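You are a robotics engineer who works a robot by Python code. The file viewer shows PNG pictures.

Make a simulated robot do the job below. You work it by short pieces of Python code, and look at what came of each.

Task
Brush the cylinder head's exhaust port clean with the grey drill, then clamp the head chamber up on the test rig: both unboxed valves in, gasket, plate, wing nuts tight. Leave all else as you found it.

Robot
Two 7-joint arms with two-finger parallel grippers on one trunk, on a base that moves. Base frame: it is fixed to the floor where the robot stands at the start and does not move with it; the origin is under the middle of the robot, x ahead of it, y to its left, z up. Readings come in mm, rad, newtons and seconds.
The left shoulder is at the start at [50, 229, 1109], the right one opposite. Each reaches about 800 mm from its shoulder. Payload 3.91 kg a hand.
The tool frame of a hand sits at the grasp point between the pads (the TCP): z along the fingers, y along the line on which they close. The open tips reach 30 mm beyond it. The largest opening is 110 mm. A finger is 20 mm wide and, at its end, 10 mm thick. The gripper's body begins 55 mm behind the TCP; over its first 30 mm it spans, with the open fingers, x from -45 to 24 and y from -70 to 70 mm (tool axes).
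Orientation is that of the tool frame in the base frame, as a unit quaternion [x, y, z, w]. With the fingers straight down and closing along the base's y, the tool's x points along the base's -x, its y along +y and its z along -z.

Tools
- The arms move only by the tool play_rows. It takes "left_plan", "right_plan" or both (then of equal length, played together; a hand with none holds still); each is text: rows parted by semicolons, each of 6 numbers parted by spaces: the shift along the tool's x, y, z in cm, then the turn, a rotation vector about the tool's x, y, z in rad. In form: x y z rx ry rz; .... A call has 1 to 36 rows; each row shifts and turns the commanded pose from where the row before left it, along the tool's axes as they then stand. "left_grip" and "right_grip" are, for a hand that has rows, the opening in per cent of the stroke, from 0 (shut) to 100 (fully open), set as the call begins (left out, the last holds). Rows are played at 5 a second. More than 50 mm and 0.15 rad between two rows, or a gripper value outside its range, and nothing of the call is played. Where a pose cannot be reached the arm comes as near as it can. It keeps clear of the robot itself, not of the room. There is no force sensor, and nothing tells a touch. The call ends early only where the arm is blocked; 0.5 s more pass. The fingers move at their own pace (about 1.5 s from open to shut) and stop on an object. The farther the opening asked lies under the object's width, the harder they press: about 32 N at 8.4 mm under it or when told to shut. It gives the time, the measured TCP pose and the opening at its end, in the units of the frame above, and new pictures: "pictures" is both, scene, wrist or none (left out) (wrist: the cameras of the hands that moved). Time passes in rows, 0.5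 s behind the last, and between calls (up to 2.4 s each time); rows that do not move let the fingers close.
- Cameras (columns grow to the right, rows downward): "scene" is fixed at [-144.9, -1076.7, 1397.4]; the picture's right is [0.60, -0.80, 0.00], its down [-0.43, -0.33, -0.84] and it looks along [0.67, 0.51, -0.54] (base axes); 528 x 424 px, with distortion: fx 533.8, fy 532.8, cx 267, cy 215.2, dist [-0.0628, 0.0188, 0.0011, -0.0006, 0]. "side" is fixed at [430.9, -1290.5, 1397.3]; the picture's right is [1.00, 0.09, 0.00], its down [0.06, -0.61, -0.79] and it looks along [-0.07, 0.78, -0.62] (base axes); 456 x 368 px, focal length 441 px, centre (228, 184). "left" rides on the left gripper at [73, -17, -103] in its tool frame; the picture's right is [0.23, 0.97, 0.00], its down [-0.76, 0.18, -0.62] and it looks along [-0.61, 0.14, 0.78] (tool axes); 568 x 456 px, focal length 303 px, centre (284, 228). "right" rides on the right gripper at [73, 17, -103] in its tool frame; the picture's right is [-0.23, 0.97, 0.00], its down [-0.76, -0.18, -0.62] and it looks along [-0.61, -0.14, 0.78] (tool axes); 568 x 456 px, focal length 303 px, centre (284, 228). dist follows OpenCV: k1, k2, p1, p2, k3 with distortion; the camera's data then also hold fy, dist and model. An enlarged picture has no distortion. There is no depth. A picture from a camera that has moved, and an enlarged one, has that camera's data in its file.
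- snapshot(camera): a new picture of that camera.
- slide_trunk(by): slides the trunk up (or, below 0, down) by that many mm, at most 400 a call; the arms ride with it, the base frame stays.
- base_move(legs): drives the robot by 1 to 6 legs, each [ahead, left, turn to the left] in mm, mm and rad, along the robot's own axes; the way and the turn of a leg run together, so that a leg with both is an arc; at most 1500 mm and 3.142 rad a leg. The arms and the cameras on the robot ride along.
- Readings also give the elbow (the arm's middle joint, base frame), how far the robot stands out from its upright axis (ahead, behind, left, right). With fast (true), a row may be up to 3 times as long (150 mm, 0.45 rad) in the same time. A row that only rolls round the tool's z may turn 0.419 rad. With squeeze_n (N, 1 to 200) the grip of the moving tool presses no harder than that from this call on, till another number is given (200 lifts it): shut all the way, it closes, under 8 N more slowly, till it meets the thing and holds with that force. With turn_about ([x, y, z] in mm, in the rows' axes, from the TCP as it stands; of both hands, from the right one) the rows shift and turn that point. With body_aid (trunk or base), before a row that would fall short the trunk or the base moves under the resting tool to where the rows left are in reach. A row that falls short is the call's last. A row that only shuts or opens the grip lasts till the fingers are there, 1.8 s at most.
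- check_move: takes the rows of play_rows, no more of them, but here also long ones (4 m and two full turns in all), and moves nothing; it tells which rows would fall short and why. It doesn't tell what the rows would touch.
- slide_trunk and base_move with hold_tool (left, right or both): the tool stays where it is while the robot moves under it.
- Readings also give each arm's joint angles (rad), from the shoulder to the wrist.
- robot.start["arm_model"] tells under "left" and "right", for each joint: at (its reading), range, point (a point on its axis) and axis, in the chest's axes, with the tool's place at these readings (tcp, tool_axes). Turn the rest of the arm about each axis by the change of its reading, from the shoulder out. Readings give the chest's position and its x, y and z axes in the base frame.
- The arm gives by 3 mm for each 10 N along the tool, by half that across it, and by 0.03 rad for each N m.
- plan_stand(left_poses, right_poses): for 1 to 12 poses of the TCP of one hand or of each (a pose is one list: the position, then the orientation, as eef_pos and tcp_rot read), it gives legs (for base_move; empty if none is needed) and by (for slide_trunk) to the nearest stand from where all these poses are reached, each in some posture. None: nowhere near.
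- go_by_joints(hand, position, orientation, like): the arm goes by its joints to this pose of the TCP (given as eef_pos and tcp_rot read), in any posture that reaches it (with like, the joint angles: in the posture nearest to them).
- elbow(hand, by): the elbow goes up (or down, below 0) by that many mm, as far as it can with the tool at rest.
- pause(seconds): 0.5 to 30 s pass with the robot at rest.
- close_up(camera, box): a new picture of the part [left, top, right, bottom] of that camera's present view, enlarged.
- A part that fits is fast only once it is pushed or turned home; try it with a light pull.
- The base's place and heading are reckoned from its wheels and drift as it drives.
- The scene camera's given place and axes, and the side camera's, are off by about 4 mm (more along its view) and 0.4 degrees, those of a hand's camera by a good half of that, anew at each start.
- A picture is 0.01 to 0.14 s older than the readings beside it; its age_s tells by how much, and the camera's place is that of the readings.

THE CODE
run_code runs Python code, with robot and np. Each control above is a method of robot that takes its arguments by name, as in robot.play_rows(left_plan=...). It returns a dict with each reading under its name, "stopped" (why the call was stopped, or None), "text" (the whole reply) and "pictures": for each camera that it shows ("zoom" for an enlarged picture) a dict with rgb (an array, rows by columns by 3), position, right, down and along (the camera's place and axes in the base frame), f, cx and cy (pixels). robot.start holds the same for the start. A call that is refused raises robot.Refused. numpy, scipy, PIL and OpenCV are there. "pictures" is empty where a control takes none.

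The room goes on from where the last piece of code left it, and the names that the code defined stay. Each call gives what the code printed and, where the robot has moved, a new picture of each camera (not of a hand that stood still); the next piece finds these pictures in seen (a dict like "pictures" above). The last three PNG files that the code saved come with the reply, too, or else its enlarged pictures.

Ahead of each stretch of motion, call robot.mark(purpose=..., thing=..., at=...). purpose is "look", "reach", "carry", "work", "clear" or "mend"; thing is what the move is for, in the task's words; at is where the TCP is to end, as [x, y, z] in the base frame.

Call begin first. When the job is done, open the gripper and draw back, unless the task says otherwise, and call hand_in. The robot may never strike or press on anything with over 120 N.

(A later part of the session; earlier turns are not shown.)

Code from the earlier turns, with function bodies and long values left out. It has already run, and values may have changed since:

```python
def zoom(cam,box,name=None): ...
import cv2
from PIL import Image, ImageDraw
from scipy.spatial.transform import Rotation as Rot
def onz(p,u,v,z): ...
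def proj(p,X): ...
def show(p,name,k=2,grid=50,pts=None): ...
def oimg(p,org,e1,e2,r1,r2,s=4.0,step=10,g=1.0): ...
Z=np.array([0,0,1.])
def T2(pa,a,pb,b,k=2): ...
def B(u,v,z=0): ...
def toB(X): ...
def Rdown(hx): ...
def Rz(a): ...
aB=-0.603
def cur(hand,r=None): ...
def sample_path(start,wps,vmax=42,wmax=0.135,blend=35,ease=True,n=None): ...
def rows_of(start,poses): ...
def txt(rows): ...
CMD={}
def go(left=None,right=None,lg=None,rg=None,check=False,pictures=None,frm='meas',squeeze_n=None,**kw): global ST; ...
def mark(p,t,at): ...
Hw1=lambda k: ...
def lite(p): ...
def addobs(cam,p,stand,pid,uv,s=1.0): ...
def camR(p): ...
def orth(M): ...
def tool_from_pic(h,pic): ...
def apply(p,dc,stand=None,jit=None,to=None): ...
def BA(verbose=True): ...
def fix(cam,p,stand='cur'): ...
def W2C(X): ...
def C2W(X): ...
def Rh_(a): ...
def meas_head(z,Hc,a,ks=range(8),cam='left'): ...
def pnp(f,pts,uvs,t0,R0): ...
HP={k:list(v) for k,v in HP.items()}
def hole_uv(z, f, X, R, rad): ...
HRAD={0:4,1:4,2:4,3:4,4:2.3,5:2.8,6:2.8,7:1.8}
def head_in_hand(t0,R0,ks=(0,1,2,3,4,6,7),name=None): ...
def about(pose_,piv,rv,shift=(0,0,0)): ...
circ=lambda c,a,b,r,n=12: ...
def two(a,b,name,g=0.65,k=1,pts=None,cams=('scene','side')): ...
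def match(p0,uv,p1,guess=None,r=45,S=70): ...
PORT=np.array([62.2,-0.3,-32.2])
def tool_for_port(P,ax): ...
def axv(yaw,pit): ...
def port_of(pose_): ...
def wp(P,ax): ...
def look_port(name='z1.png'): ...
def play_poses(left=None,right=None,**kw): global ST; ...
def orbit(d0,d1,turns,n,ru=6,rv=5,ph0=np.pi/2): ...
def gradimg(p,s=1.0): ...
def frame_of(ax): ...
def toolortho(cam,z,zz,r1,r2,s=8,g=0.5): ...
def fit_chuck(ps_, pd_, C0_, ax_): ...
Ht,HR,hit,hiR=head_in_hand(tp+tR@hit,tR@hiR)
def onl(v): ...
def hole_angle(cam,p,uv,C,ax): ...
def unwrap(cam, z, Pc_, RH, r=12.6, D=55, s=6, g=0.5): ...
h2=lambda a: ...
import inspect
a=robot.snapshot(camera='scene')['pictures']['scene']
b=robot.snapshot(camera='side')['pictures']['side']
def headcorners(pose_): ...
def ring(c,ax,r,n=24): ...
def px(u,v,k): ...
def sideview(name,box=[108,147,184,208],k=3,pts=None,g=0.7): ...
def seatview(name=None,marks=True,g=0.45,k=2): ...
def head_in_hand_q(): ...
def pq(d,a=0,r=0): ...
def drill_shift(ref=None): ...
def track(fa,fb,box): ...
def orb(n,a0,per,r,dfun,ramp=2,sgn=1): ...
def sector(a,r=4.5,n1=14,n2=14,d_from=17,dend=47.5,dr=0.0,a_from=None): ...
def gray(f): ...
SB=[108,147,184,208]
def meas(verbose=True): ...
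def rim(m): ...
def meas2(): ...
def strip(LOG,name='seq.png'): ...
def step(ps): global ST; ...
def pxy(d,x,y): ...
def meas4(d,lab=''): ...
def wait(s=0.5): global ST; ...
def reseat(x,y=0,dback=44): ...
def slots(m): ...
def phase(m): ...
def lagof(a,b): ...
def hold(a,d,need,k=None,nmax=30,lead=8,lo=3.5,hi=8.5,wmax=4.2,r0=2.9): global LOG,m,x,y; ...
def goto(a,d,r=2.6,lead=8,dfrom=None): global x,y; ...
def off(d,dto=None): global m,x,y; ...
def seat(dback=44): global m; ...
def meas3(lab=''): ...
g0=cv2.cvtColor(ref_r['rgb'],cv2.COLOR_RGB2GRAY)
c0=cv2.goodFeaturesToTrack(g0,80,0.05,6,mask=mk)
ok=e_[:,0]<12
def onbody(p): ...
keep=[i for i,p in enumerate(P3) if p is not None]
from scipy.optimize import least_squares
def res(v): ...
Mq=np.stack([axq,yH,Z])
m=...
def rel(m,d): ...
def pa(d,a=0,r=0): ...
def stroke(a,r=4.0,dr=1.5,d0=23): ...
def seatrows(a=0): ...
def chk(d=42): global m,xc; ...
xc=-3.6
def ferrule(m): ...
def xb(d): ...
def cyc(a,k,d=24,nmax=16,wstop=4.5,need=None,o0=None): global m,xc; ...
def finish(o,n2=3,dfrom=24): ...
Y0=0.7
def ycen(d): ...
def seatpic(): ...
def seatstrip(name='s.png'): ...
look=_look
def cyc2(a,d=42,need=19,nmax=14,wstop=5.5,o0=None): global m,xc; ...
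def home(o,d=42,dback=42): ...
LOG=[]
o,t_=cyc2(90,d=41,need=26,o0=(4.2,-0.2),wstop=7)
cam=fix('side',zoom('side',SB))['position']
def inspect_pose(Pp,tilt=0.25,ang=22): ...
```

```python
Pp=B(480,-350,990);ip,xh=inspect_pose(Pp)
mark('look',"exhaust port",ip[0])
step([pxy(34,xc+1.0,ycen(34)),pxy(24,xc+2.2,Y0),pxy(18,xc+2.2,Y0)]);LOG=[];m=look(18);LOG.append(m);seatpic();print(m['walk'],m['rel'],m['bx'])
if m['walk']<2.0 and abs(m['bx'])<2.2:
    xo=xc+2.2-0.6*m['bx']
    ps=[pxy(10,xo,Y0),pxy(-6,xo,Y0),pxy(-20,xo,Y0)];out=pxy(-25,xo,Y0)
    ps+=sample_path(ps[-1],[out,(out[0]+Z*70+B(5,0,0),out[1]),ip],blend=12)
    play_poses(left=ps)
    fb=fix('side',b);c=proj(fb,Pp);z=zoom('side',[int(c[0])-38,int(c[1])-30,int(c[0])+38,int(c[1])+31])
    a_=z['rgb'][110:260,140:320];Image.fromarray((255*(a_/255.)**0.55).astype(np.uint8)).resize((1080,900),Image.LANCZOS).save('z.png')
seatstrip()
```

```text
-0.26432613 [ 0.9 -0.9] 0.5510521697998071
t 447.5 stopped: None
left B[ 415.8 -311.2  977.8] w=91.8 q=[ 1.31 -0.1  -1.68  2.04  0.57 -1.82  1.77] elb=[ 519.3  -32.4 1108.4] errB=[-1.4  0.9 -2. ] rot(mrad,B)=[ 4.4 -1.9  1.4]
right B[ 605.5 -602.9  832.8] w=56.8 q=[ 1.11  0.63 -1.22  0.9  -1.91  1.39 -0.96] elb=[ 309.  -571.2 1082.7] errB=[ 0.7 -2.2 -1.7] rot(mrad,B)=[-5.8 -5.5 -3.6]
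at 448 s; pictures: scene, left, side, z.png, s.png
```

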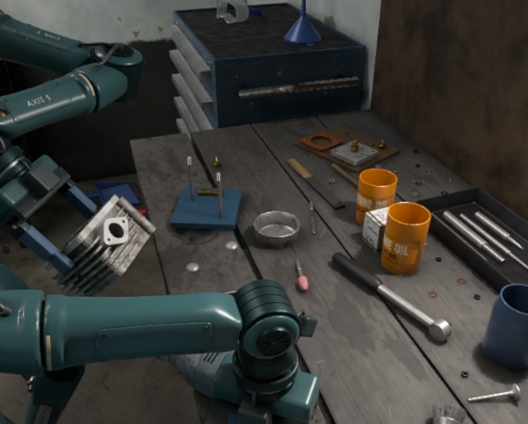

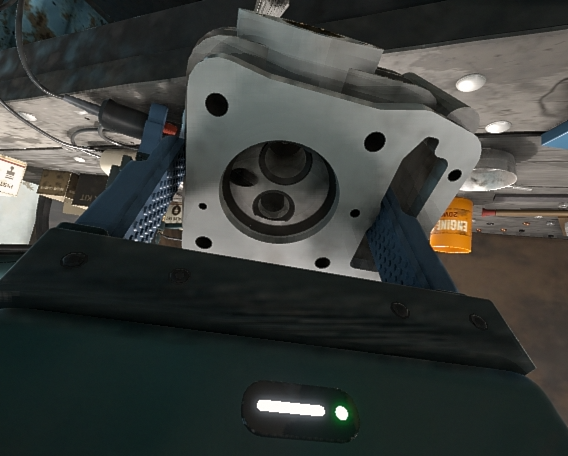

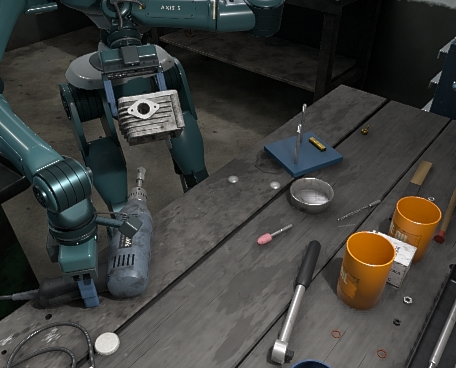

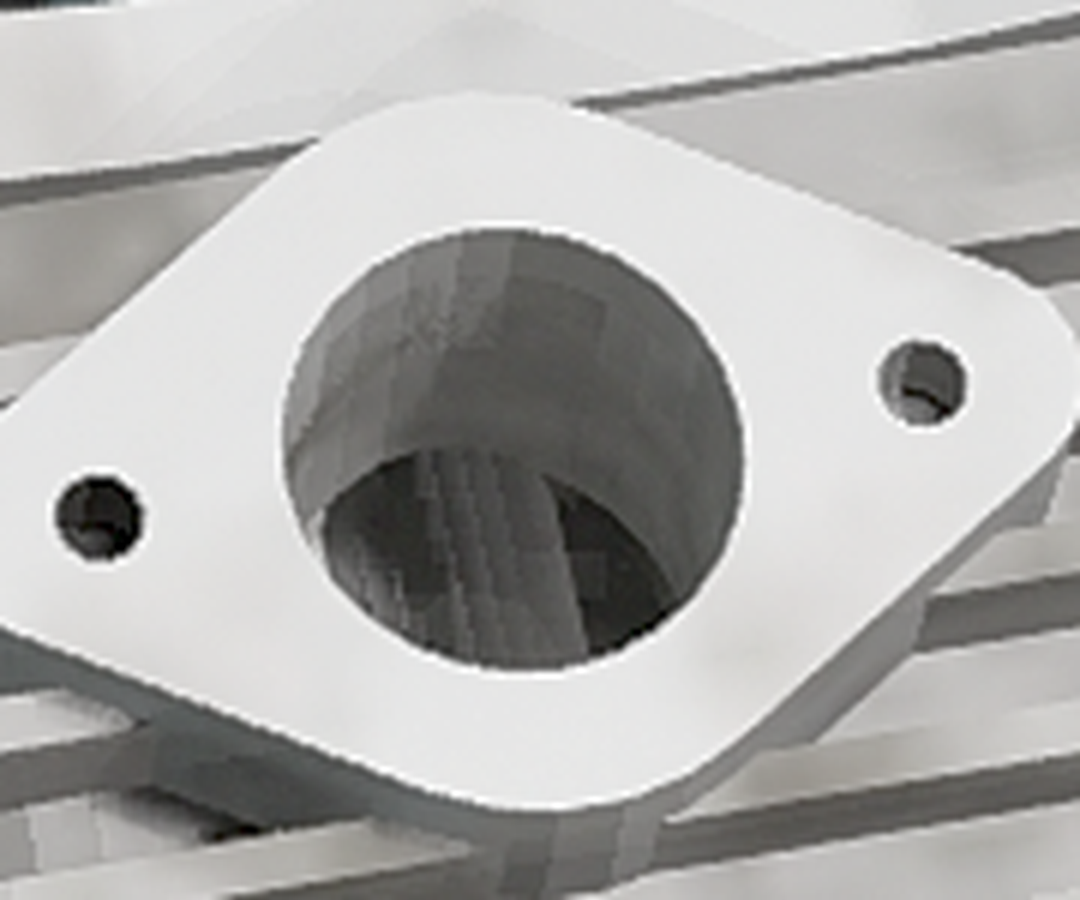

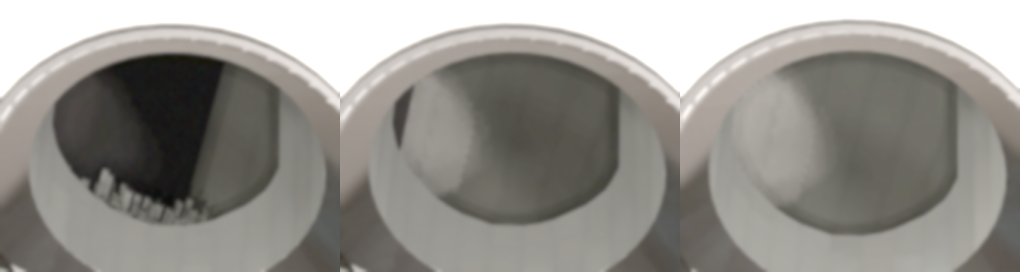

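```python
p_,R_=cur('left');Ht,HR,hit_n,hiR_n=head_in_hand(p_+R_@hit,R_@hiR)
Pm=Ht+HR@PORT
fz=fix('side',z)
# refine the mouth's centre in the side picture
def mouth_fit(cam,z,Pm,HR):
    f=fix(cam,z);g=cv2.GaussianBlur(gray(f),(0,0),0.7);best=None
    t=np.linspace(0,2*np.pi,48,endpoint=False);n=np.cos(t)[:,None]*HR[:,2]+np.sin(t)[:,None]*HR[:,1]
    for dy in np.arange(-3,3.1,0.25):
        for dz in np.arange(-3,3.1,0.25):
            C=Pm+dy*HR[:,1]+dz*HR[:,2];v=[]
            for r in (13.6,12.4):
                Q=C+r*n-f['position'];dd=Q@f['along'];v.append(cv2.remap(g,(f['cx']+f['f']*(Q@f['right'])/dd)[None].astype(np.float32),(f['cy']+f['f']*(Q@f['down'])/dd)[None].astype(np.float32),cv2.INTER_LINEAR).mean())
            if best is None or v[0]-v[1]>best[0]: best=(v[0]-v[1],C)
    return best[1]
u1=unwrap('side',z,mouth_fit('side',z,Pm,HR),HR,r=12.9,D=60)
fa_=fix('scene',a);c=proj(fa_,Pm);z2=zoom('scene',[int(c[0])-44,int(c[1])-35,int(c[0])+44,int(c[1])+36])
u2=unwrap('scene',z2,mouth_fit('scene',z2,Pm,HR),HR,r=12.9,D=60)
Image.fromarray(np.hstack([np.roll(u1,360,1),np.roll(u2,360,1)])).save('u.png')
Image.fromarray((255*(z2['rgb']/255.)**0.55).astype(np.uint8)).resize((1056,848),Image.LANCZOS).save('z.png')
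zl=zoom('left',[236,176,316,240]);Image.fromarray((255*(zl['rgb']/255.)**0.5).astype(np.uint8)).save('s.png')
print(z['rgb'][110:260,140:320][[55,60,65,75,95],:,1][:,[60,70,80,90,100,110,115]])
```

```text
head B [ 421.  -314.   969.8] tilt [-591.2  349.1] yaw -30.9 rms 0.16 | in tool [ 1.3 -0.1  8.7] [ -1.  -12.5  -0.7] [4.2 4.  4.  4.1 2.3 2.8 1.8]
[[63 44 39 36 41 44 40]
 [54 50 33 33 40 45 50]
 [53 43 36 31 33 39 38]
 [59 25 29 29 35 34 37]
 [54 11 30 29 14 20 31]]
at 451 s; pictures: u.png, z.png, s.png
```

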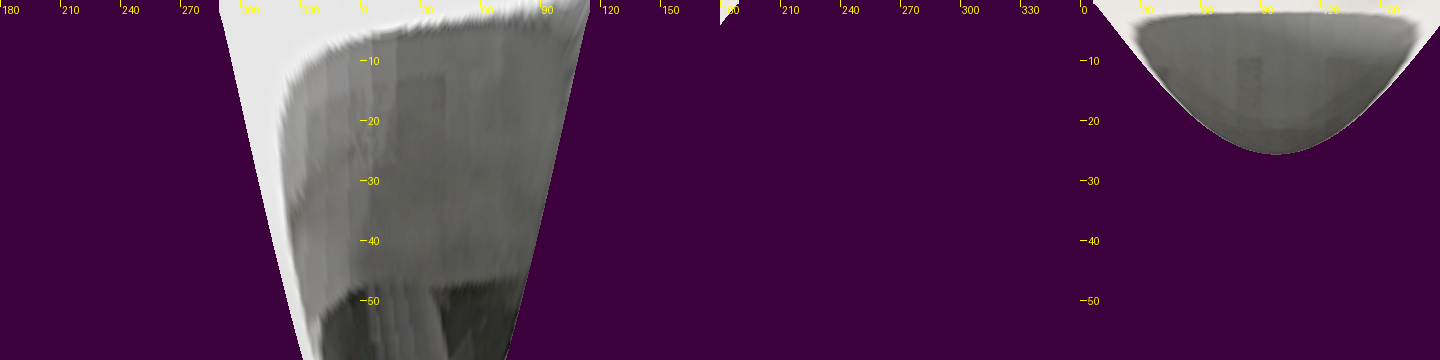

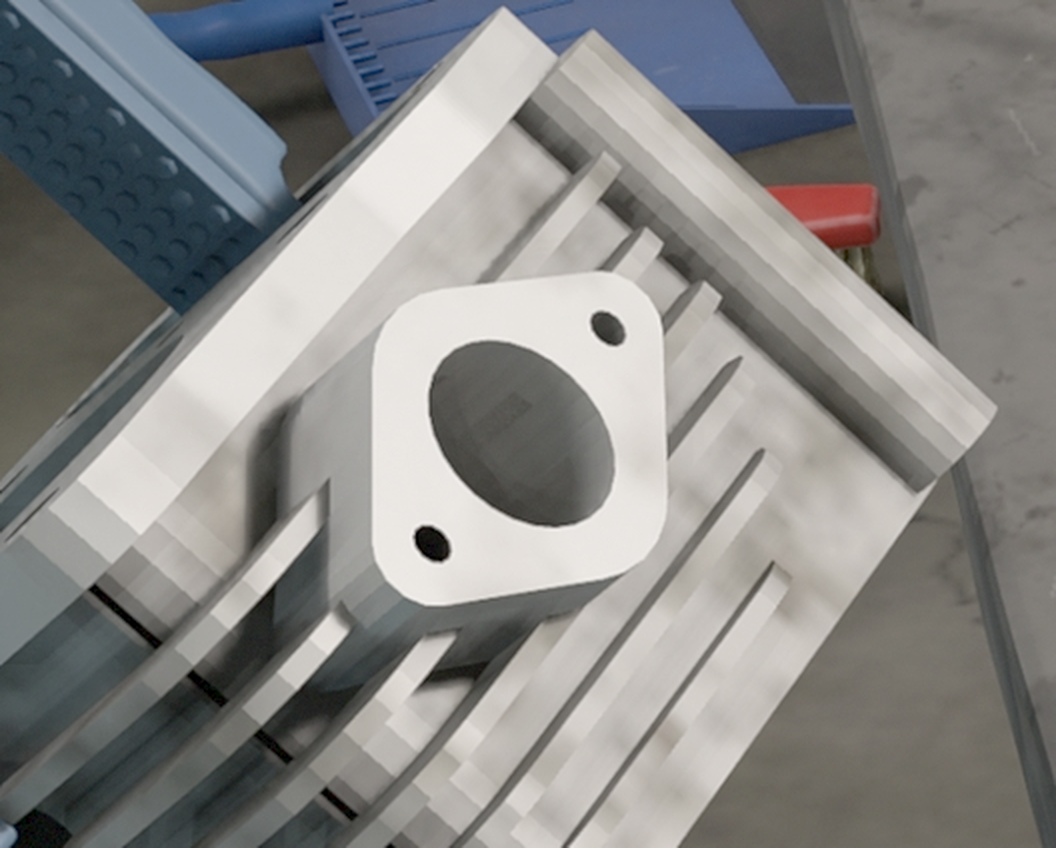

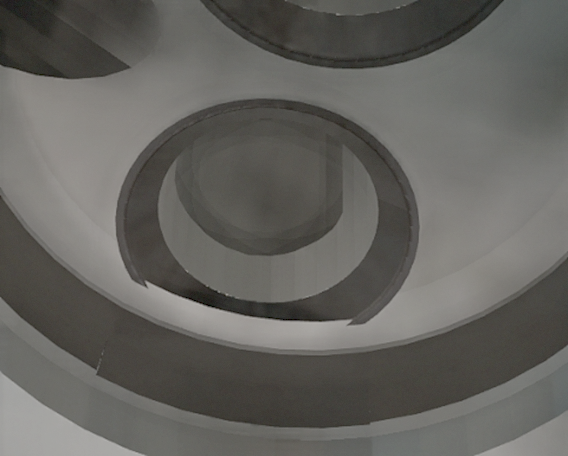

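```python
hit,hiR=hit_n,hiR_n
za=zoom('scene',[164,148,252,232]);zb=zoom('side',[258,98,350,182])
S1,S2=B(639,-14,915),B(678,-97,915)
two(za,zb,'rig.png',k=2,pts=[S1,S2,B(639,-14,814),B(678,-97,814)])
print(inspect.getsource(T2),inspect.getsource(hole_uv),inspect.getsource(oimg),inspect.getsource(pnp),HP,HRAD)
```

```text
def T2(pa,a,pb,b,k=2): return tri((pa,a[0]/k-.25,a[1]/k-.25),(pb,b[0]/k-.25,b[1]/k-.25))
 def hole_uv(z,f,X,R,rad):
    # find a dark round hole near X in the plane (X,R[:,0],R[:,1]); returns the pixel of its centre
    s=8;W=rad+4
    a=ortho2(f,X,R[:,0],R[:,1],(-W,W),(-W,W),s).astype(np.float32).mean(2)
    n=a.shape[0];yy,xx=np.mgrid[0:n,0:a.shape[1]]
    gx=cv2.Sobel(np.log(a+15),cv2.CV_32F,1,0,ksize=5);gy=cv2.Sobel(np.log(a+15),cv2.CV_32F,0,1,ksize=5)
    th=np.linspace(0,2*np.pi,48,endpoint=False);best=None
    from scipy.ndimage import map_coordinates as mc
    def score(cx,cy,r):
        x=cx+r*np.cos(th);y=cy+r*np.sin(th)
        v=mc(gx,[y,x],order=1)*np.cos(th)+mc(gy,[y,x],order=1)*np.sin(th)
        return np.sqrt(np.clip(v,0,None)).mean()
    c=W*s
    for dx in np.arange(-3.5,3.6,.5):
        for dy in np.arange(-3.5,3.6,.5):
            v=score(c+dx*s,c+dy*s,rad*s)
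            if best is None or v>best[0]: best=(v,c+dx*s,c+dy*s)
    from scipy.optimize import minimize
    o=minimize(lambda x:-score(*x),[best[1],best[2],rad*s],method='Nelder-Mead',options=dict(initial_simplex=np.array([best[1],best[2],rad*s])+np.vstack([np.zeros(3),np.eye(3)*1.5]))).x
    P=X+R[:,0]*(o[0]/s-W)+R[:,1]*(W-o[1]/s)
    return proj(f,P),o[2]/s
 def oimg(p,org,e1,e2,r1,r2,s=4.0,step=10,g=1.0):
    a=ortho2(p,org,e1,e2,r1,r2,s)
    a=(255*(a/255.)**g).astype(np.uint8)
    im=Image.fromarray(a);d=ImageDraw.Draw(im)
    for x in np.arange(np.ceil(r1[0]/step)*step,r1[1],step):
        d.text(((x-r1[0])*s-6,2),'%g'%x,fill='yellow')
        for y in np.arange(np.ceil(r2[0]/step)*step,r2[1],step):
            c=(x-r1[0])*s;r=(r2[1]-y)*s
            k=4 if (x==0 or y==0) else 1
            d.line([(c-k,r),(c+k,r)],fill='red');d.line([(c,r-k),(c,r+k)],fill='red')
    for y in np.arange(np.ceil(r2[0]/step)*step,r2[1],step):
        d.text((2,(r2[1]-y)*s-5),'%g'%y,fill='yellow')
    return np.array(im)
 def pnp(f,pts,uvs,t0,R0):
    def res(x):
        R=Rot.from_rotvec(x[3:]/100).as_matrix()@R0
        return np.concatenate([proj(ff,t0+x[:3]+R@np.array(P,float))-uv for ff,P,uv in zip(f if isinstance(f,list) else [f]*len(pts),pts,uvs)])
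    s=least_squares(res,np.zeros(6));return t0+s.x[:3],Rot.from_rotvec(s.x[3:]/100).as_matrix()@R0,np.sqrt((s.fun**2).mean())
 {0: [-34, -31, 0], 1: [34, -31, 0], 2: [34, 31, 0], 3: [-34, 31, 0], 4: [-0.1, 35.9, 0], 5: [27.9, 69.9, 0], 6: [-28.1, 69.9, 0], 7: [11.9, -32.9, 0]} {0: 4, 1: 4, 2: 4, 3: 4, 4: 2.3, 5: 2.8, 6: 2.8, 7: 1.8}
at 453 s; pictures: rig.png
```

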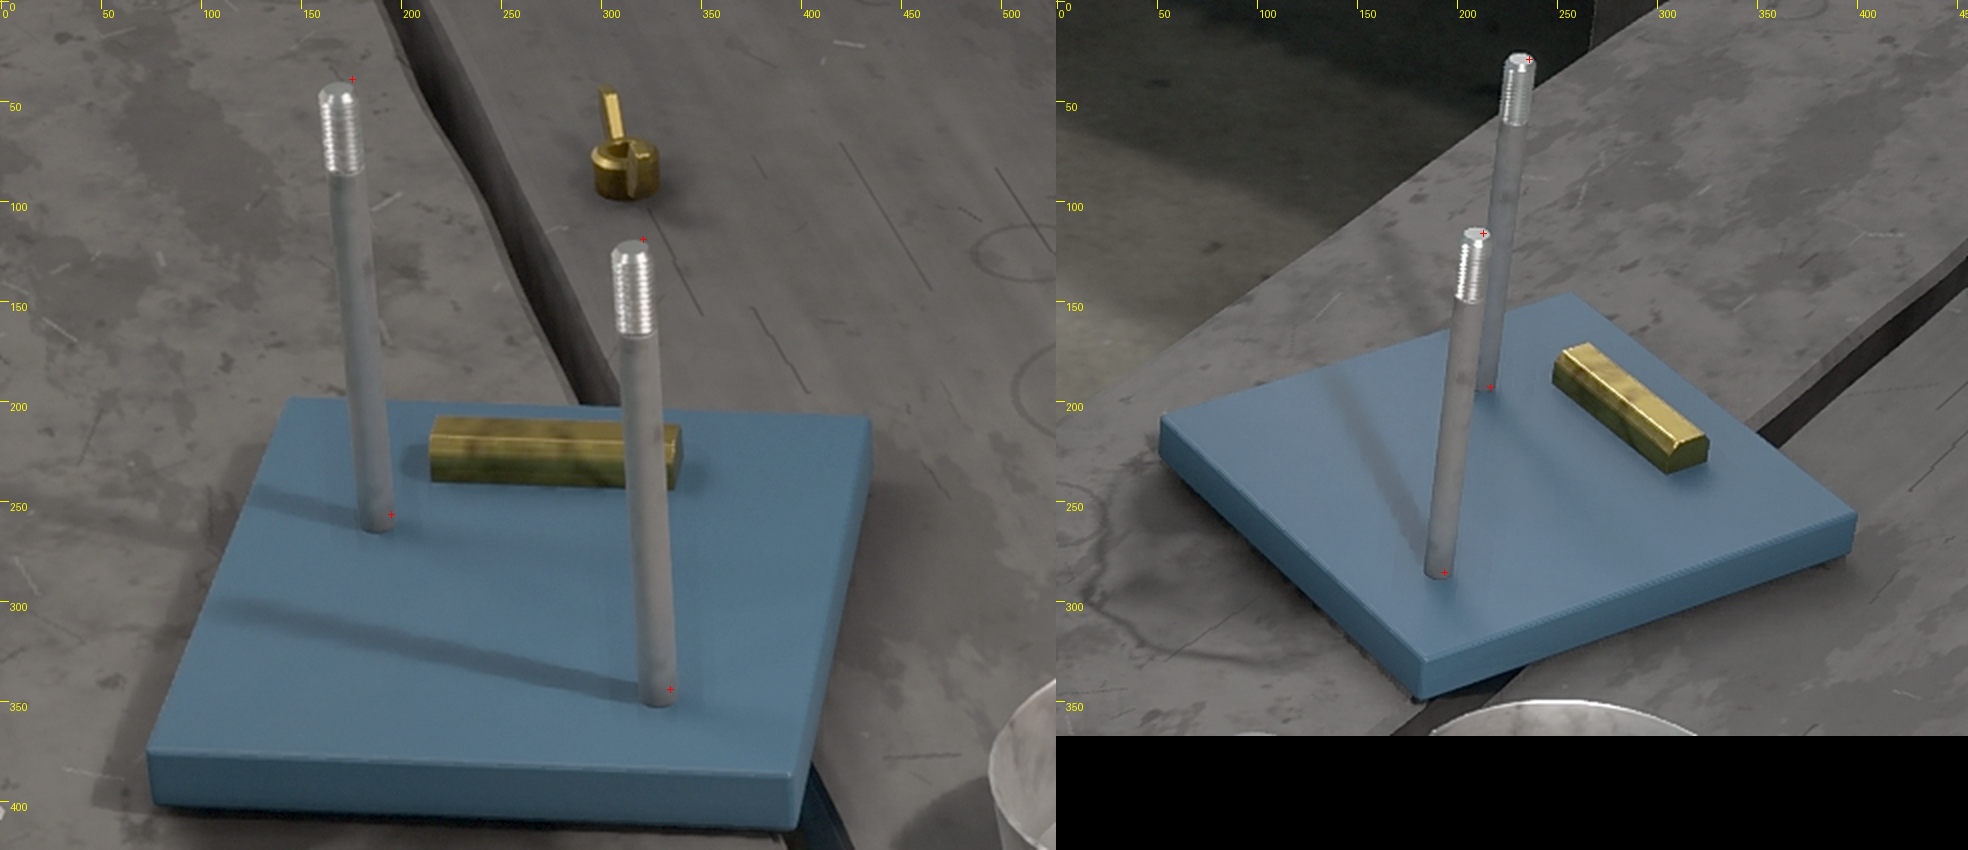

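```python
FA,FB=fix('scene',za),fix('side',zb)
for n_,pa_,pb_ in [('top1',(338,90),(465,59)),('top2',(631,247),(421,233)),('base1',(376,524),(429,386)),('base2',(657,698),(382,572)),('c1',(147,749),(104,419)),('c2',(793,773),(366,659)),('c3',(870,417),(801,511)),('c4',(287,398),(515,293)),('key a',(431,437),(499,361)),('key b',(677,443),(613,453)),('key c',(682,426),(651,438)),('key d',(437,418),(533,344))]:
    X,e=T2(FA,pa_,FB,pb_);print(n_,toB(X),e)
def stud_profile(f,C,zs,W=8):
    e=f['position']-C;e[2]=0;e/=np.linalg.norm(e);lat=np.cross(Z,e);g=gray(f);g2=f['rgb'].astype(np.float32)
    s=np.arange(-W,W,0.05);out=[]
    for z_ in zs:
        P=np.array([C[0],C[1],z_])+s[:,None]*lat;prof=0
        for dz in np.arange(-3,3.1,0.5):
            Q=P+dz*Z-f['position'];dd=Q@f['along']
            prof=prof+cv2.remap(g2,(f['cx']+f['f']*(Q@f['right'])/dd)[None].astype(np.float32),(f['cy']+f['f']*(Q@f['down'])/dd)[None].astype(np.float32),cv2.INTER_CUBIC)[0]
        d=np.linalg.norm(cv2.GaussianBlur(np.gradient(prof,axis=0)[None],(0,0),3)[0],axis=1)
        L=(s>-5)&(s<-2.3);Rr=(s>2.3)&(s<5);a_=s[L][np.argmax(d[L])];b_=s[Rr][np.argmax(d[Rr])];out.append(((a_+b_)/2,b_-a_))
    return lat,np.array(out)
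STUD=[]
for C in (T2(FA,(338,90),FB,(465,59))[0],T2(FA,(631,247),FB,(421,233))[0]):
    zs=[825,840,855,870,885,905]
    la,oa=stud_profile(FA,C,zs);lb,ob=stud_profile(FB,C,zs)
    print('scene',oa.T.round(2));print('side',ob.T.round(2))
    d=np.linalg.solve(np.array([la[:2],lb[:2]]),[np.median(oa[:,0]),np.median(ob[:,0])]);STUD.append(C+np.r_[d,0]);print(toB(STUD[-1]))
print('dist',np.linalg.norm((STUD[0]-STUD[1])[:2]),np.hypot(68,62))
```

```text
top1 [636.1 -13.1 913.2] [0.5, 0.5]
top2 [675.7 -95.9 913.4] [0.3, 0.3]
base1 [635.9 -11.6 811.3] [0.4, 0.4]
base2 [675.4 -95.9 812. ] [0.3, 0.3]
c1 [576.3 -82.7 811.8] [0.2, 0.2]
c2 [ 693.8 -131.5  813. ] [0.3, 0.3]
c3 [745.8  -2.1 812. ] [0.8, 0.8]
c4 [628.1  46.4 811.2] [0.4, 0.4]
key a [651.1  -1.  822.1] [1.0, 1.0]
key b [699.2 -21.7 822.9] [1.2, 1.2]
key c [703.   -8.5 820.8] [0.4, 0.4]
key d [654.4  10.9 821.3] [0.6, 0.6]
scene [[ 0.1  0.1  0.2  0.3  0.1 -0.3]
 [ 7.5  7.4  7.3  7.2  7.7  5.4]]
side [[ 0.6 -0.6 -0.5 -0.2 -0.4  0.6]
 [ 5.8  8.7  8.5  7.7  7.1  6.6]]
[636.2 -13.8 913.2]
scene [[ 0.2  0.3  0.3  0.1 -0.4 -0.1]
 [ 7.5  7.5  7.4  8.   9.1  5.5]]
side [[-0.3 -0.2 -0.2 -0.1 -0.1 -0.4]
 [ 7.8  7.7  7.6  7.7  7.5  5.5]]
[675.8 -96.5 913.4]
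dist 91.65851278086552 92.02173656261873
at 453 s; pictures: none, as the robot has not moved
```

```python
S1,S2=B(636.2,-13.6,913.3),B(675.7,-96.4,913.3)
RC=(S1+S2)/2;dv=S2-S1;yawR=np.arctan2(dv[1],dv[0])-np.arctan2(-62,68);RHr=Rz(yawR);print('rig yaw B',yawR-aB,toB(RC))
def tool_for_head(t,RH): 
    R=RH@hiR.T;return t-R@hit,R
def headpose(pose_): return pose_[0]+pose_[1]@hit,pose_[1]@hiR
m=meas3();fe,q=ferrule(m);Xf=onz(m['f'],fe[0],fe[1],827.7);print('ferrule',toB(Xf),q,m['dsh'],m['walk'])
z1=robot.snapshot(camera='right')['pictures']['right'];g1=cv2.cvtColor(z1['rgb'],cv2.COLOR_RGB2GRAY)
c1,s_,e_=cv2.calcOpticalFlowPyrLK(g0,g1,c0,None,winSize=(21,21),maxLevel=2);uv=c1[ok,0][keep]
s=least_squares(res,np.zeros(6),loss='soft_l1');print('in-hand rot',Mq@s.x[:3]*1000,'shift',Mq@s.x[3:])
yawD=0.785+0.048+s.x[2];axD=axv(yawD,0);tipD=Xf+38.5*axD;print('yaw',yawD,'tip',toB(tipD),'tail',toB(tipD-327*axD))
tip0=B(640.6,-168.2,tipD[2]);Qd=Rz(0.045-yawD)
back=(tip0+Qd@(CMD['right'][0]-tipD),Qd@CMD['right'][1]);print('hand back',toB(back[0]),np.arctan2(back[1][1,0],back[1][0,0])-aB)
hov=tool_for_head(np.r_[RC[:2],913.3+76+14],RHr);print('hover',toB(hov[0]))
n=15
pr=sample_path(CMD['right'],[back],n=n)
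Rm=CMD['left'][1]@Rot.from_rotvec(Rot.from_matrix(CMD['left'][1].T@hov[1]).as_rotvec()*0.75).as_matrix()
pl=sample_path(CMD['left'],[(B(560,-160,1030),Rm),hov],n=n,blend=60)
print(robot.check_move(left_plan=txt(rows_of(CMD['left'],pl)),right_plan=txt(rows_of(CMD['right'],pr)))['text'])
for q,w in zip(pl,pr):
    c=headcorners(q);Qw=w[1]@CMD['right'][1].T
    print(toB(q[0]).round(),'zmin %.0f'%c[:,2].min(),'| drill tip',toB(w[0]+Qw@(tipD-CMD['right'][0])).round(),'mid',toB(w[0]+Qw@(tipD-215*axD-CMD['right'][0])).round())
```

```text
rig yaw B -0.3863970984016105 [656.  -55.  913.3]
ferrule [ 469.9 -379.   827.7] 0.8027549386024475 [19.   5.9] -0.36106485
in-hand rot [  4.8  82.6 -69.4] shift [ 1.6  0.2 -0.3]
yaw 0.7636059164518532 tip [ 443.2 -351.2  827.7] tail [ 669.4 -587.4  827.7]
hand back [ 598.  -462.4  834.5] 0.20543701380445556
hover [ 657.3  -55.5 1012. ]
every row is in reach
[ 427. -302.  983.] zmin 881 | drill tip [ 450. -341.  828.] mid [ 594. -501.  828.]
[ 444. -283.  989.] zmin 886 | drill tip [ 463. -323.  828.] mid [ 599. -490.  828.]
[ 462. -265.  995.] zmin 892 | drill tip [ 477. -306.  828.] mid [ 603. -480.  828.]
[ 479. -246. 1002.] zmin 898 | drill tip [ 491. -290.  828.] mid [ 608. -470.  828.]
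[ 496. -228. 1008.] zmin 905 | drill tip [ 505. -274.  828.] mid [ 612. -460.  828.]
[ 514. -209. 1014.] zmin 913 | drill tip [ 519. -259.  828.] mid [ 617. -451.  828.]
[ 531. -191. 1019.] zmin 920 | drill tip [ 534. -245.  828.] mid [ 621. -441.  828.]
[ 549. -172. 1023.] zmin 926 | drill tip [ 549. -232.  828.] mid [ 626. -432.  828.]
[ 567. -153. 1025.] zmin 930 | drill tip [ 564. -219.  828.] mid [ 630. -424.  828.]
[ 585. -133. 1025.] zmin 932 | drill tip [ 579. -207.  828.] mid [ 634. -415.  828.]
[ 602. -114. 1022.] zmin 931 | drill tip [ 594. -197.  828.] mid [ 638. -407.  828.]
[ 620.  -95. 1019.] zmin 930 | drill tip [ 609. -187.  828.] mid [ 642. -399.  828.]
[ 638.  -76. 1016.] zmin 929 | drill tip [ 624. -177.  828.] mid [ 646. -391.  828.]
[ 651.  -62. 1013.] zmin 928 | drill tip [ 635. -171.  828.] mid [ 649. -386.  828.]
[ 657.  -55. 1012.] zmin 927 | drill tip [ 641. -168.  828.] mid [ 650. -383.  828.]
at 456 s; pictures: scene, side, 742_zoom.png
```

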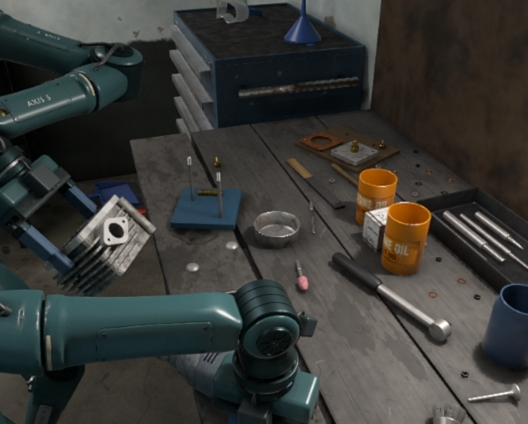

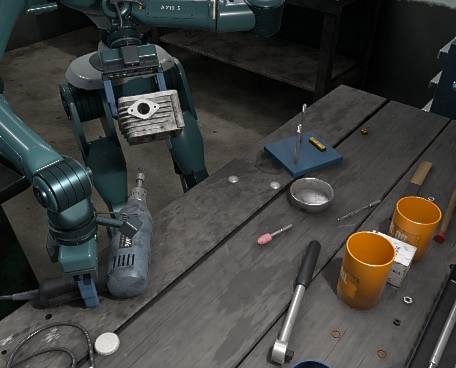

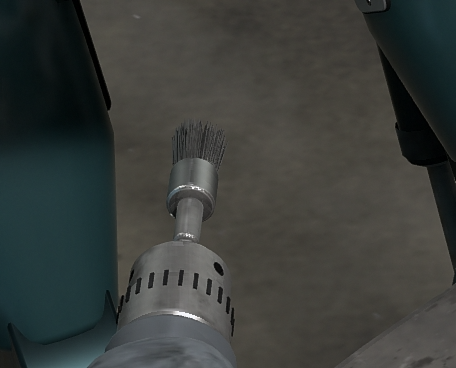

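```python
mark('carry',"cylinder head to the test rig; grey drill back",hov[0])
play_poses(left=pl,right=pr)
```

```text
t 459.0 stopped: None
left B[ 658.2  -56.  1011.9] w=91.8 q=[ 1.36  0.72 -1.24  1.69  1.44 -1.78  0.82] elb=[ 534.2  210.7 1140.6] errB=[ 0.9 -0.6 -0.1] rot(mrad,B)=[-2.4 -5.8  0.2]
right B[ 599.  -465.1  833.7] w=57.2 q=[ 1.03  0.56 -1.19  1.28 -2.03  1.51  0.17] elb=[ 312.5 -554.5 1055.2] errB=[ 1.  -2.8 -0.8] rot(mrad,B)=[-8.9  0.5 -1.2]
at 459 s; pictures: scene, right, left, side
```

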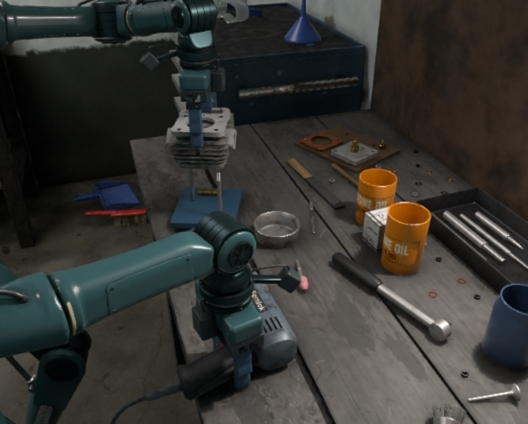

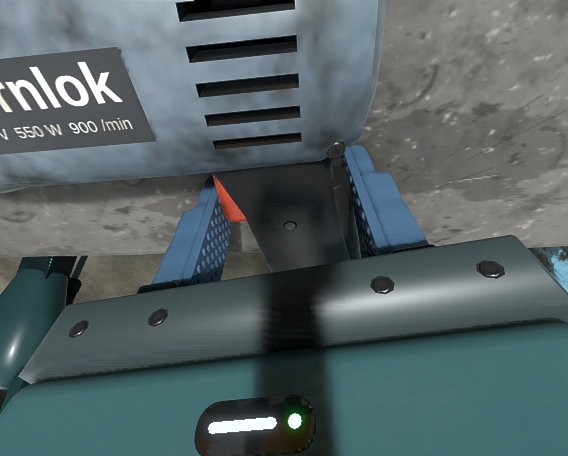

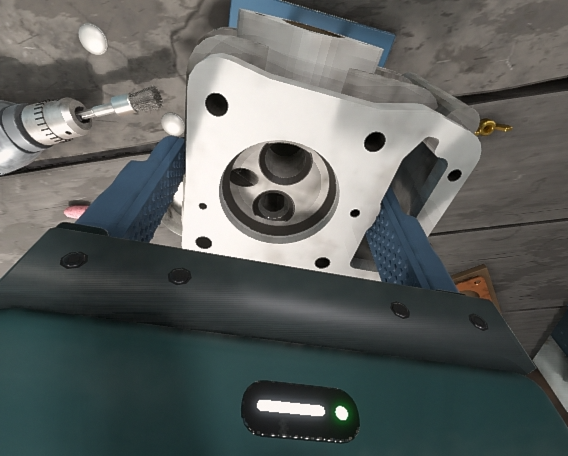

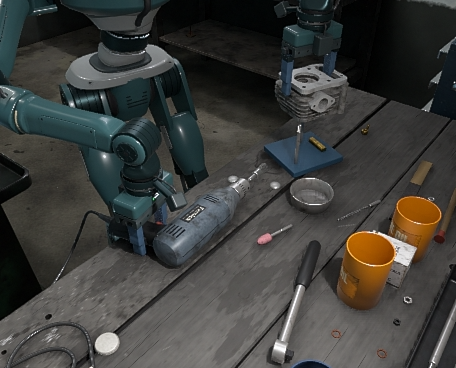

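```python
def head_fixed(t,R,boxa,boxb,name=None,ks=(0,1,2,3,4,5,6),skip=()):
    za=zoom('scene',boxa);zb=zoom('side',boxb);fa,fb=fix('scene',za),fix('side',zb)
    F=[];P=[];UV=[]
    for nm,z_,f_ in (('a',za,fa),('b',zb,fb)):
        for k in ks:
            if (nm,k) in skip: continue
            X=t+R@np.array(HP[k]);uv,r=hole_uv(z_,f_,X,R,HRAD[k]);e=uv-proj(f_,X)
            good=abs(r-HRAD[k])<0.5
            print(nm,k,e.round(1),round(r,1),'' if good else 'bad',end=' | ')
            if good: F.append(f_);P.append(HP[k]);UV.append(uv)
    print()
    return za,zb,F,P,UV
t,R=headpose(cur('left'));t,R,hit_n,hiR_n=head_in_hand(t,R)
za,zb,F,P,UV=head_fixed(t,R,[160,104,248,175],[270,58,346,119])
two(za,zb,'h.png',k=2,pts=[t+R@np.array(HP[k]) for k in HP]+[S1,S2])
sa=robot.snapshot(camera='side')['pictures']['side'];zz=zoom('side',[130,150,280,271])
show(fix('side',zz),'d.png',k=2,pts=[B(640.6,-168.2,828),B(654,-495,828)])
```

```text
head B [ 656.1  -54.3 1002. ] tilt [2.5 0.9] yaw -21.9 rms 0.14 | in tool [ 1.3 -0.1  8.7] [ -2.1 -12.   -1. ] [4.1 4.  4.  4.1 2.2 2.8 1.7]
a 0 [1.2 4.7] 3.9  | a 1 [1.2 4.8] 3.9  | a 2 [1.5 4.9] 3.8  | a 3 [1.5 4.9] 3.8  | a 4 [1.9 5. ] 2.0  | a 5 [2.1 4.9] 2.4  | a 6 [-5.8 -4.5] 2.8  | b 0 [-1.9 -4.4] 3.8  | b 1 [-3.3  3. ] 4.0  | b 2 [-2.9  3.2] 4.0  | b 3 [-2.6  2.9] 3.9  | b 4 [-2.4  3.1] 2.1  | b 5 [-2.4  3.4] 2.6  | b 6 [-6.3  3.2] 2.7  |
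at 463 s; pictures: h.png, d.png
```

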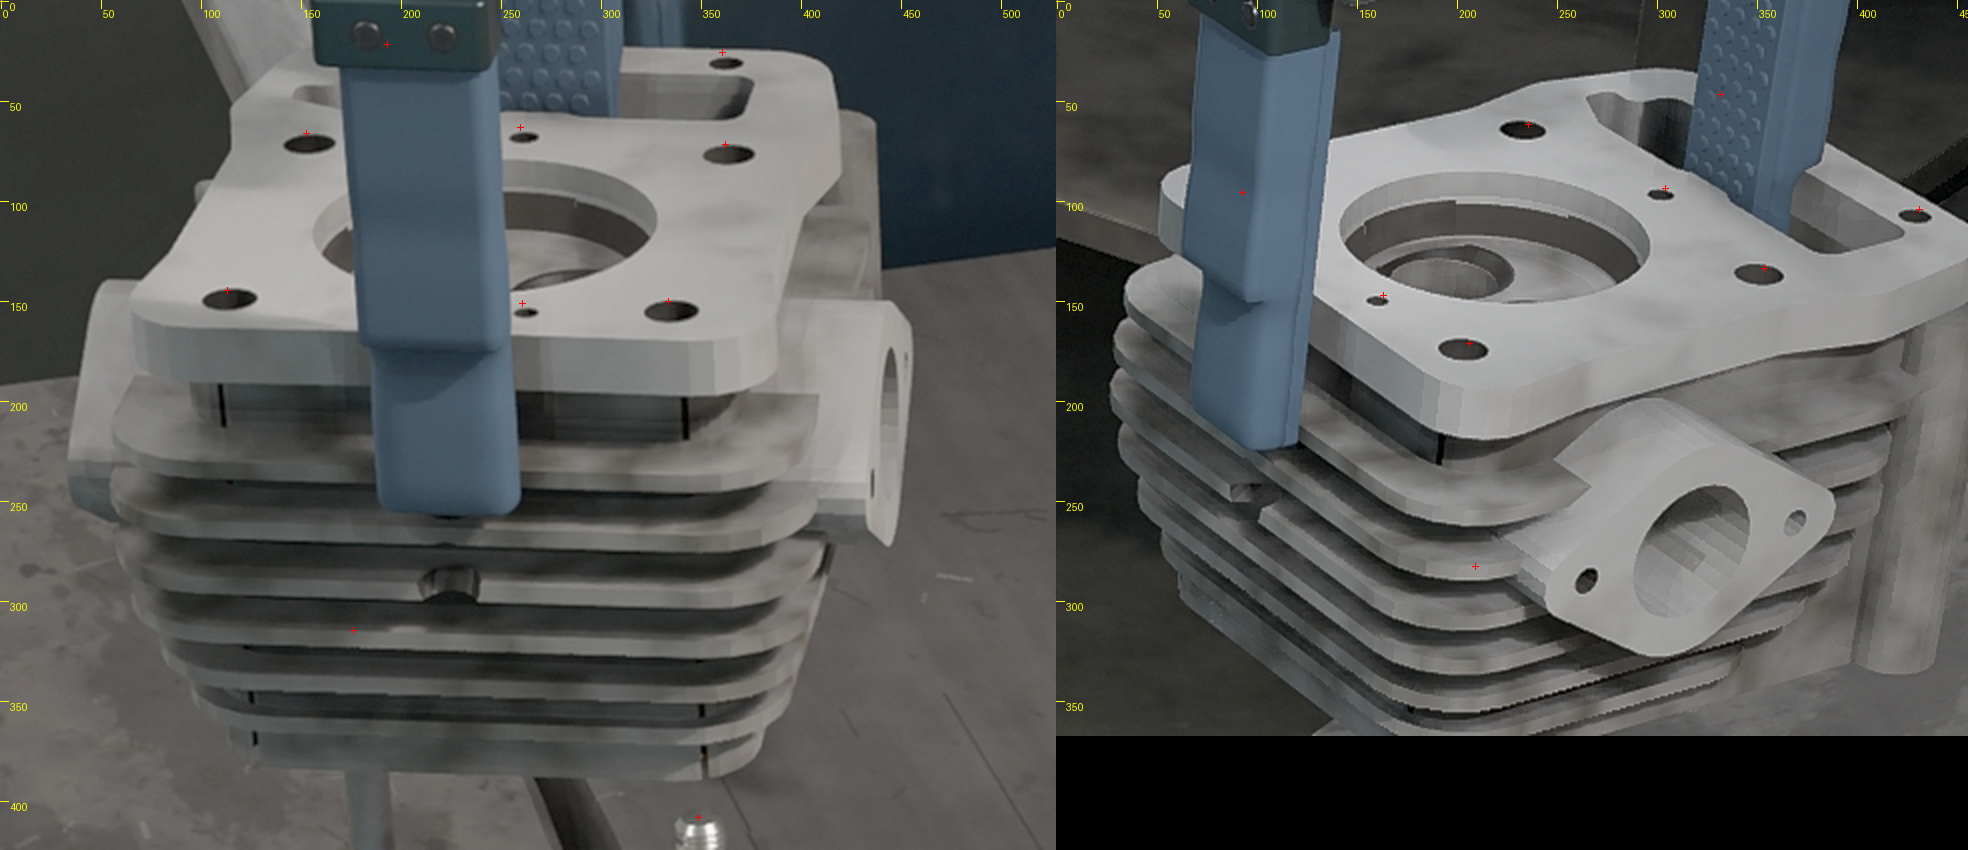

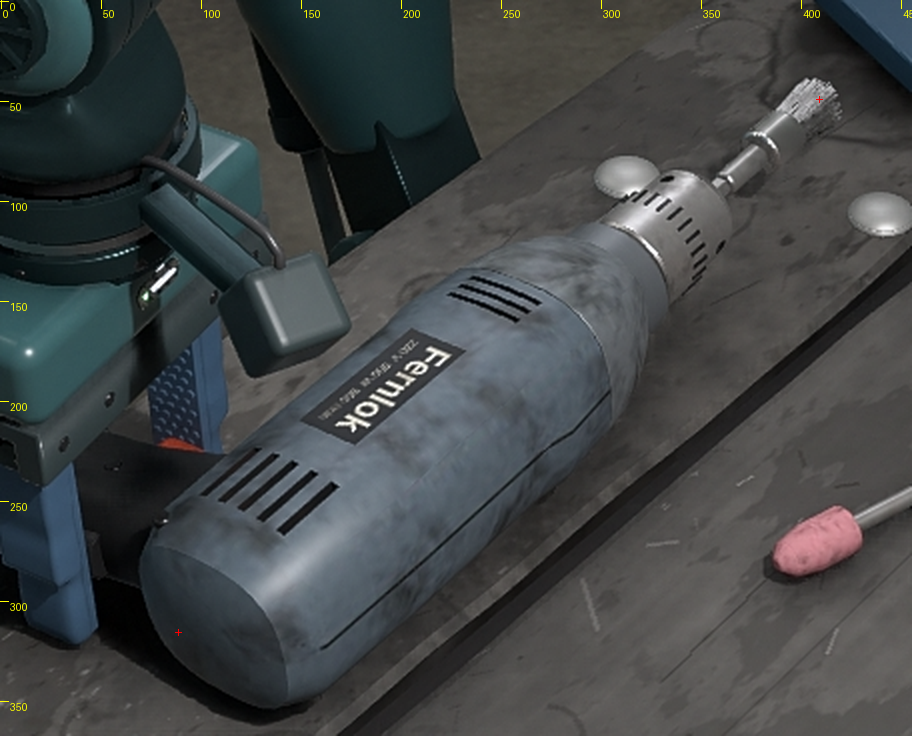

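```python
def head_fit(F,P,UV,t,R,drop=()):
    idx=[i for i in range(len(F)) if i not in drop]
    for it in range(3):
        t2,R2,e=pnp([F[i] for i in idx],[P[i] for i in idx],[UV[i] for i in idx],t,R)
        r=np.array([np.linalg.norm(proj(F[i],t2+R2@np.array(P[i]))-UV[i]) for i in idx])
        if r.max()>1.2: idx.pop(int(np.argmax(r)))
        else: break
    return t2,R2,e
def stud_err(t,R,zt=None):
    out=[]
    for S,k in ((S1,3),(S2,1)):
        X=t+R@np.array(HP[k]);X=X+R[:,2]*((zt or max(S[2],0))-X[2])/R[2,2];out.append(toB(X-S)[:2])
    return np.array(out)
t2,R2,e=head_fit(F,P,UV,t,R,drop=(6,7,13))
print(toB(t2),'tilt',1000*toB(R2[:,2])[:2],'yaw',np.arctan2(R2[1,0],R2[0,0])-yawR,e);print(stud_err(t2,R2))
# tilt: mean of the wrist-camera and fixed-camera estimates
Rmix=Rot.from_rotvec(0.5*Rot.from_matrix(R@R2.T).as_rotvec()*np.array([1,1,0])).as_matrix()@R2
print('mix',stud_err(t2,Rmix))
def correct(tm,Rm,tw,Rw,cmd):
    Q=Rw@Rm.T;return tw+Q@(cmd[0]-tm),Q@cmd[1]
tw=np.r_[RC[:2],913.3+76+3];L1=correct(t2,Rmix,tw,RHr,CMD['left']);print(toB(L1[0]-CMD['left'][0]))
up=(CMD['right'][0]+Z*130+B(-10,-20,0),CMD['right'][1])
mark('clear',"grey drill",up[0])
pr=[CMD['right']]*3+sample_path(CMD['right'],[(CMD['right'][0]+Z*60,up[1]),up],n=5)
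pl=[CMD['left']]*3+sample_path(CMD['left'],[L1],n=5)
play_poses(left=pl,right=pr,right_grip=80)
```

```text
[ 656.1  -56.1 1001.2] tilt [1.4 2.5] yaw 0.0011572369190708809 0.4498153389590064
[[-0.1 -1.2]
 [ 0.1 -1.4]]
mix [[-0.2 -1.1]
 [ 0.  -1.3]]
[-0.1  1.1 -8.9]
t 465.6 stopped: None
left B[ 656.2  -54.6 1001.9] w=91.8 q=[ 1.34  0.72 -1.24  1.68  1.43 -1.77  0.81] elb=[ 530.1  211.  1137.5] errB=[-1.  -0.2 -1.1] rot(mrad,B)=[-0.7  2.6  4.1]
right B[ 588.8 -484.1  964.9] w=88.0 q=[ 1.2   0.67 -1.1   1.45 -1.89  1.76  0.21] elb=[ 308.8 -583.4 1103.3] errB=[ 0.8 -1.7  0.4] rot(mrad,B)=[ 0.   0.  -3.1]
at 466 s; pictures: scene, right, left, side
```

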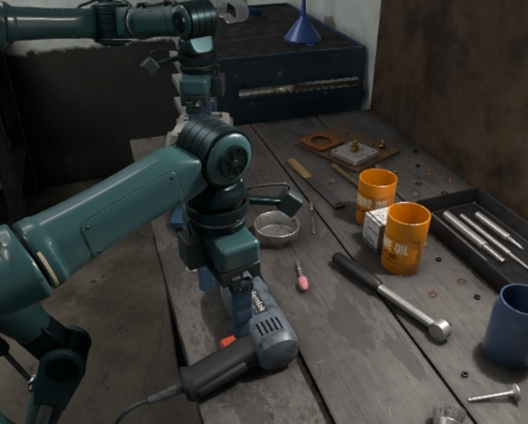

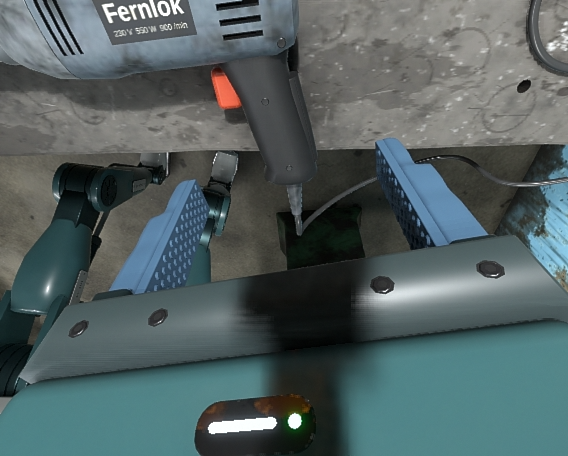

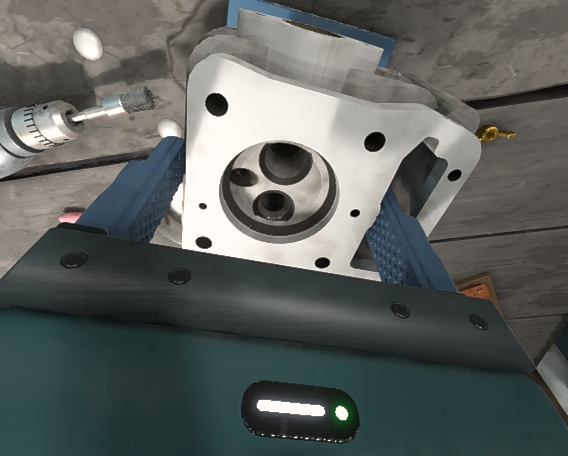

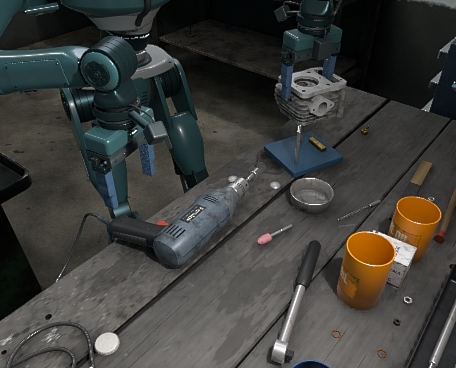

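```python
r1=(B(600,-660,925),Rdown(aB-0.45))
mark('reach','valves',r1[0])
go(right=[r1],frm='cmd')
t,R=headpose(cur('left'));t,R,hit_n,hiR_n=head_in_hand(t,R)
za,zb,F,P,UV=head_fixed(t,R,[160,118,248,189],[270,66,346,127],skip=(('a',6),('b',0),('b',6)))
t2,R2,e=head_fit(F,P,UV,t,R)
print(toB(t2),'tilt',1000*toB(R2[:,2])[:2],'yaw',np.arctan2(R2[1,0],R2[0,0])-yawR,e);print(stud_err(t2,R2))
Rmix=Rot.from_rotvec(0.5*Rot.from_matrix(R@R2.T).as_rotvec()*np.array([1,1,0])).as_matrix()@R2
print('mix',stud_err(t2,Rmix))
two(za,zb,'h.png',k=2,pts=[t2+R2@np.array(HP[k]) for k in HP]+[t2+R2@(np.array(HP[1])+[0,0,-76]),S2])
```

```text
rows 7 t 468.1 stopped: None chest z 1187.4
right B[ 600.2 -661.6  925.9] w=88.0 q=[ 1.24  0.68 -1.07  0.84 -1.95  1.6   0.26] elb=[ 306.2 -591.2 1114.7] errB=[ 0.2 -1.6  0.9] rot(mrad,B)=[-2.  -0.2 -1.4]
head B [655.9 -53.2 993.8] tilt [ 2.3 -0.9] yaw -21.9 rms 0.15 | in tool [ 1.3 -0.1  8.7] [ -1.8 -12.1  -0.9] [4.1 4.  4.  4.1 2.2 2.8 1.7]
a 0 [-0.2  7.1] 3.8  | a 1 [-0.6  7.6] 3.9  | a 2 [5.5 7.6] 2.3 bad | a 3 [0.8 4.4] 3.9  | a 4 [-5.5 -2.3] -0.1 bad | a 5 [-9.  -4.3] 2.8  | b 1 [-4.1  4.7] 4.0  | b 2 [-4.   5.3] 4.0  | b 3 [-3.4  5. ] 3.9  | b 4 [-3.3  5.3] 2.1  | b 5 [-3.4  5.6] 2.6  | 
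[655.4 -54.6 992.1] tilt [ 0.9 -1. ] yaw 0.0011922673258746297 0.2859725728822017
[[-0.7  0.6]
 [-0.5  0.4]]
mix [[-0.8  0.6]
 [-0.5  0.4]]
at 468 s; pictures: scene, right, side, h.png
```

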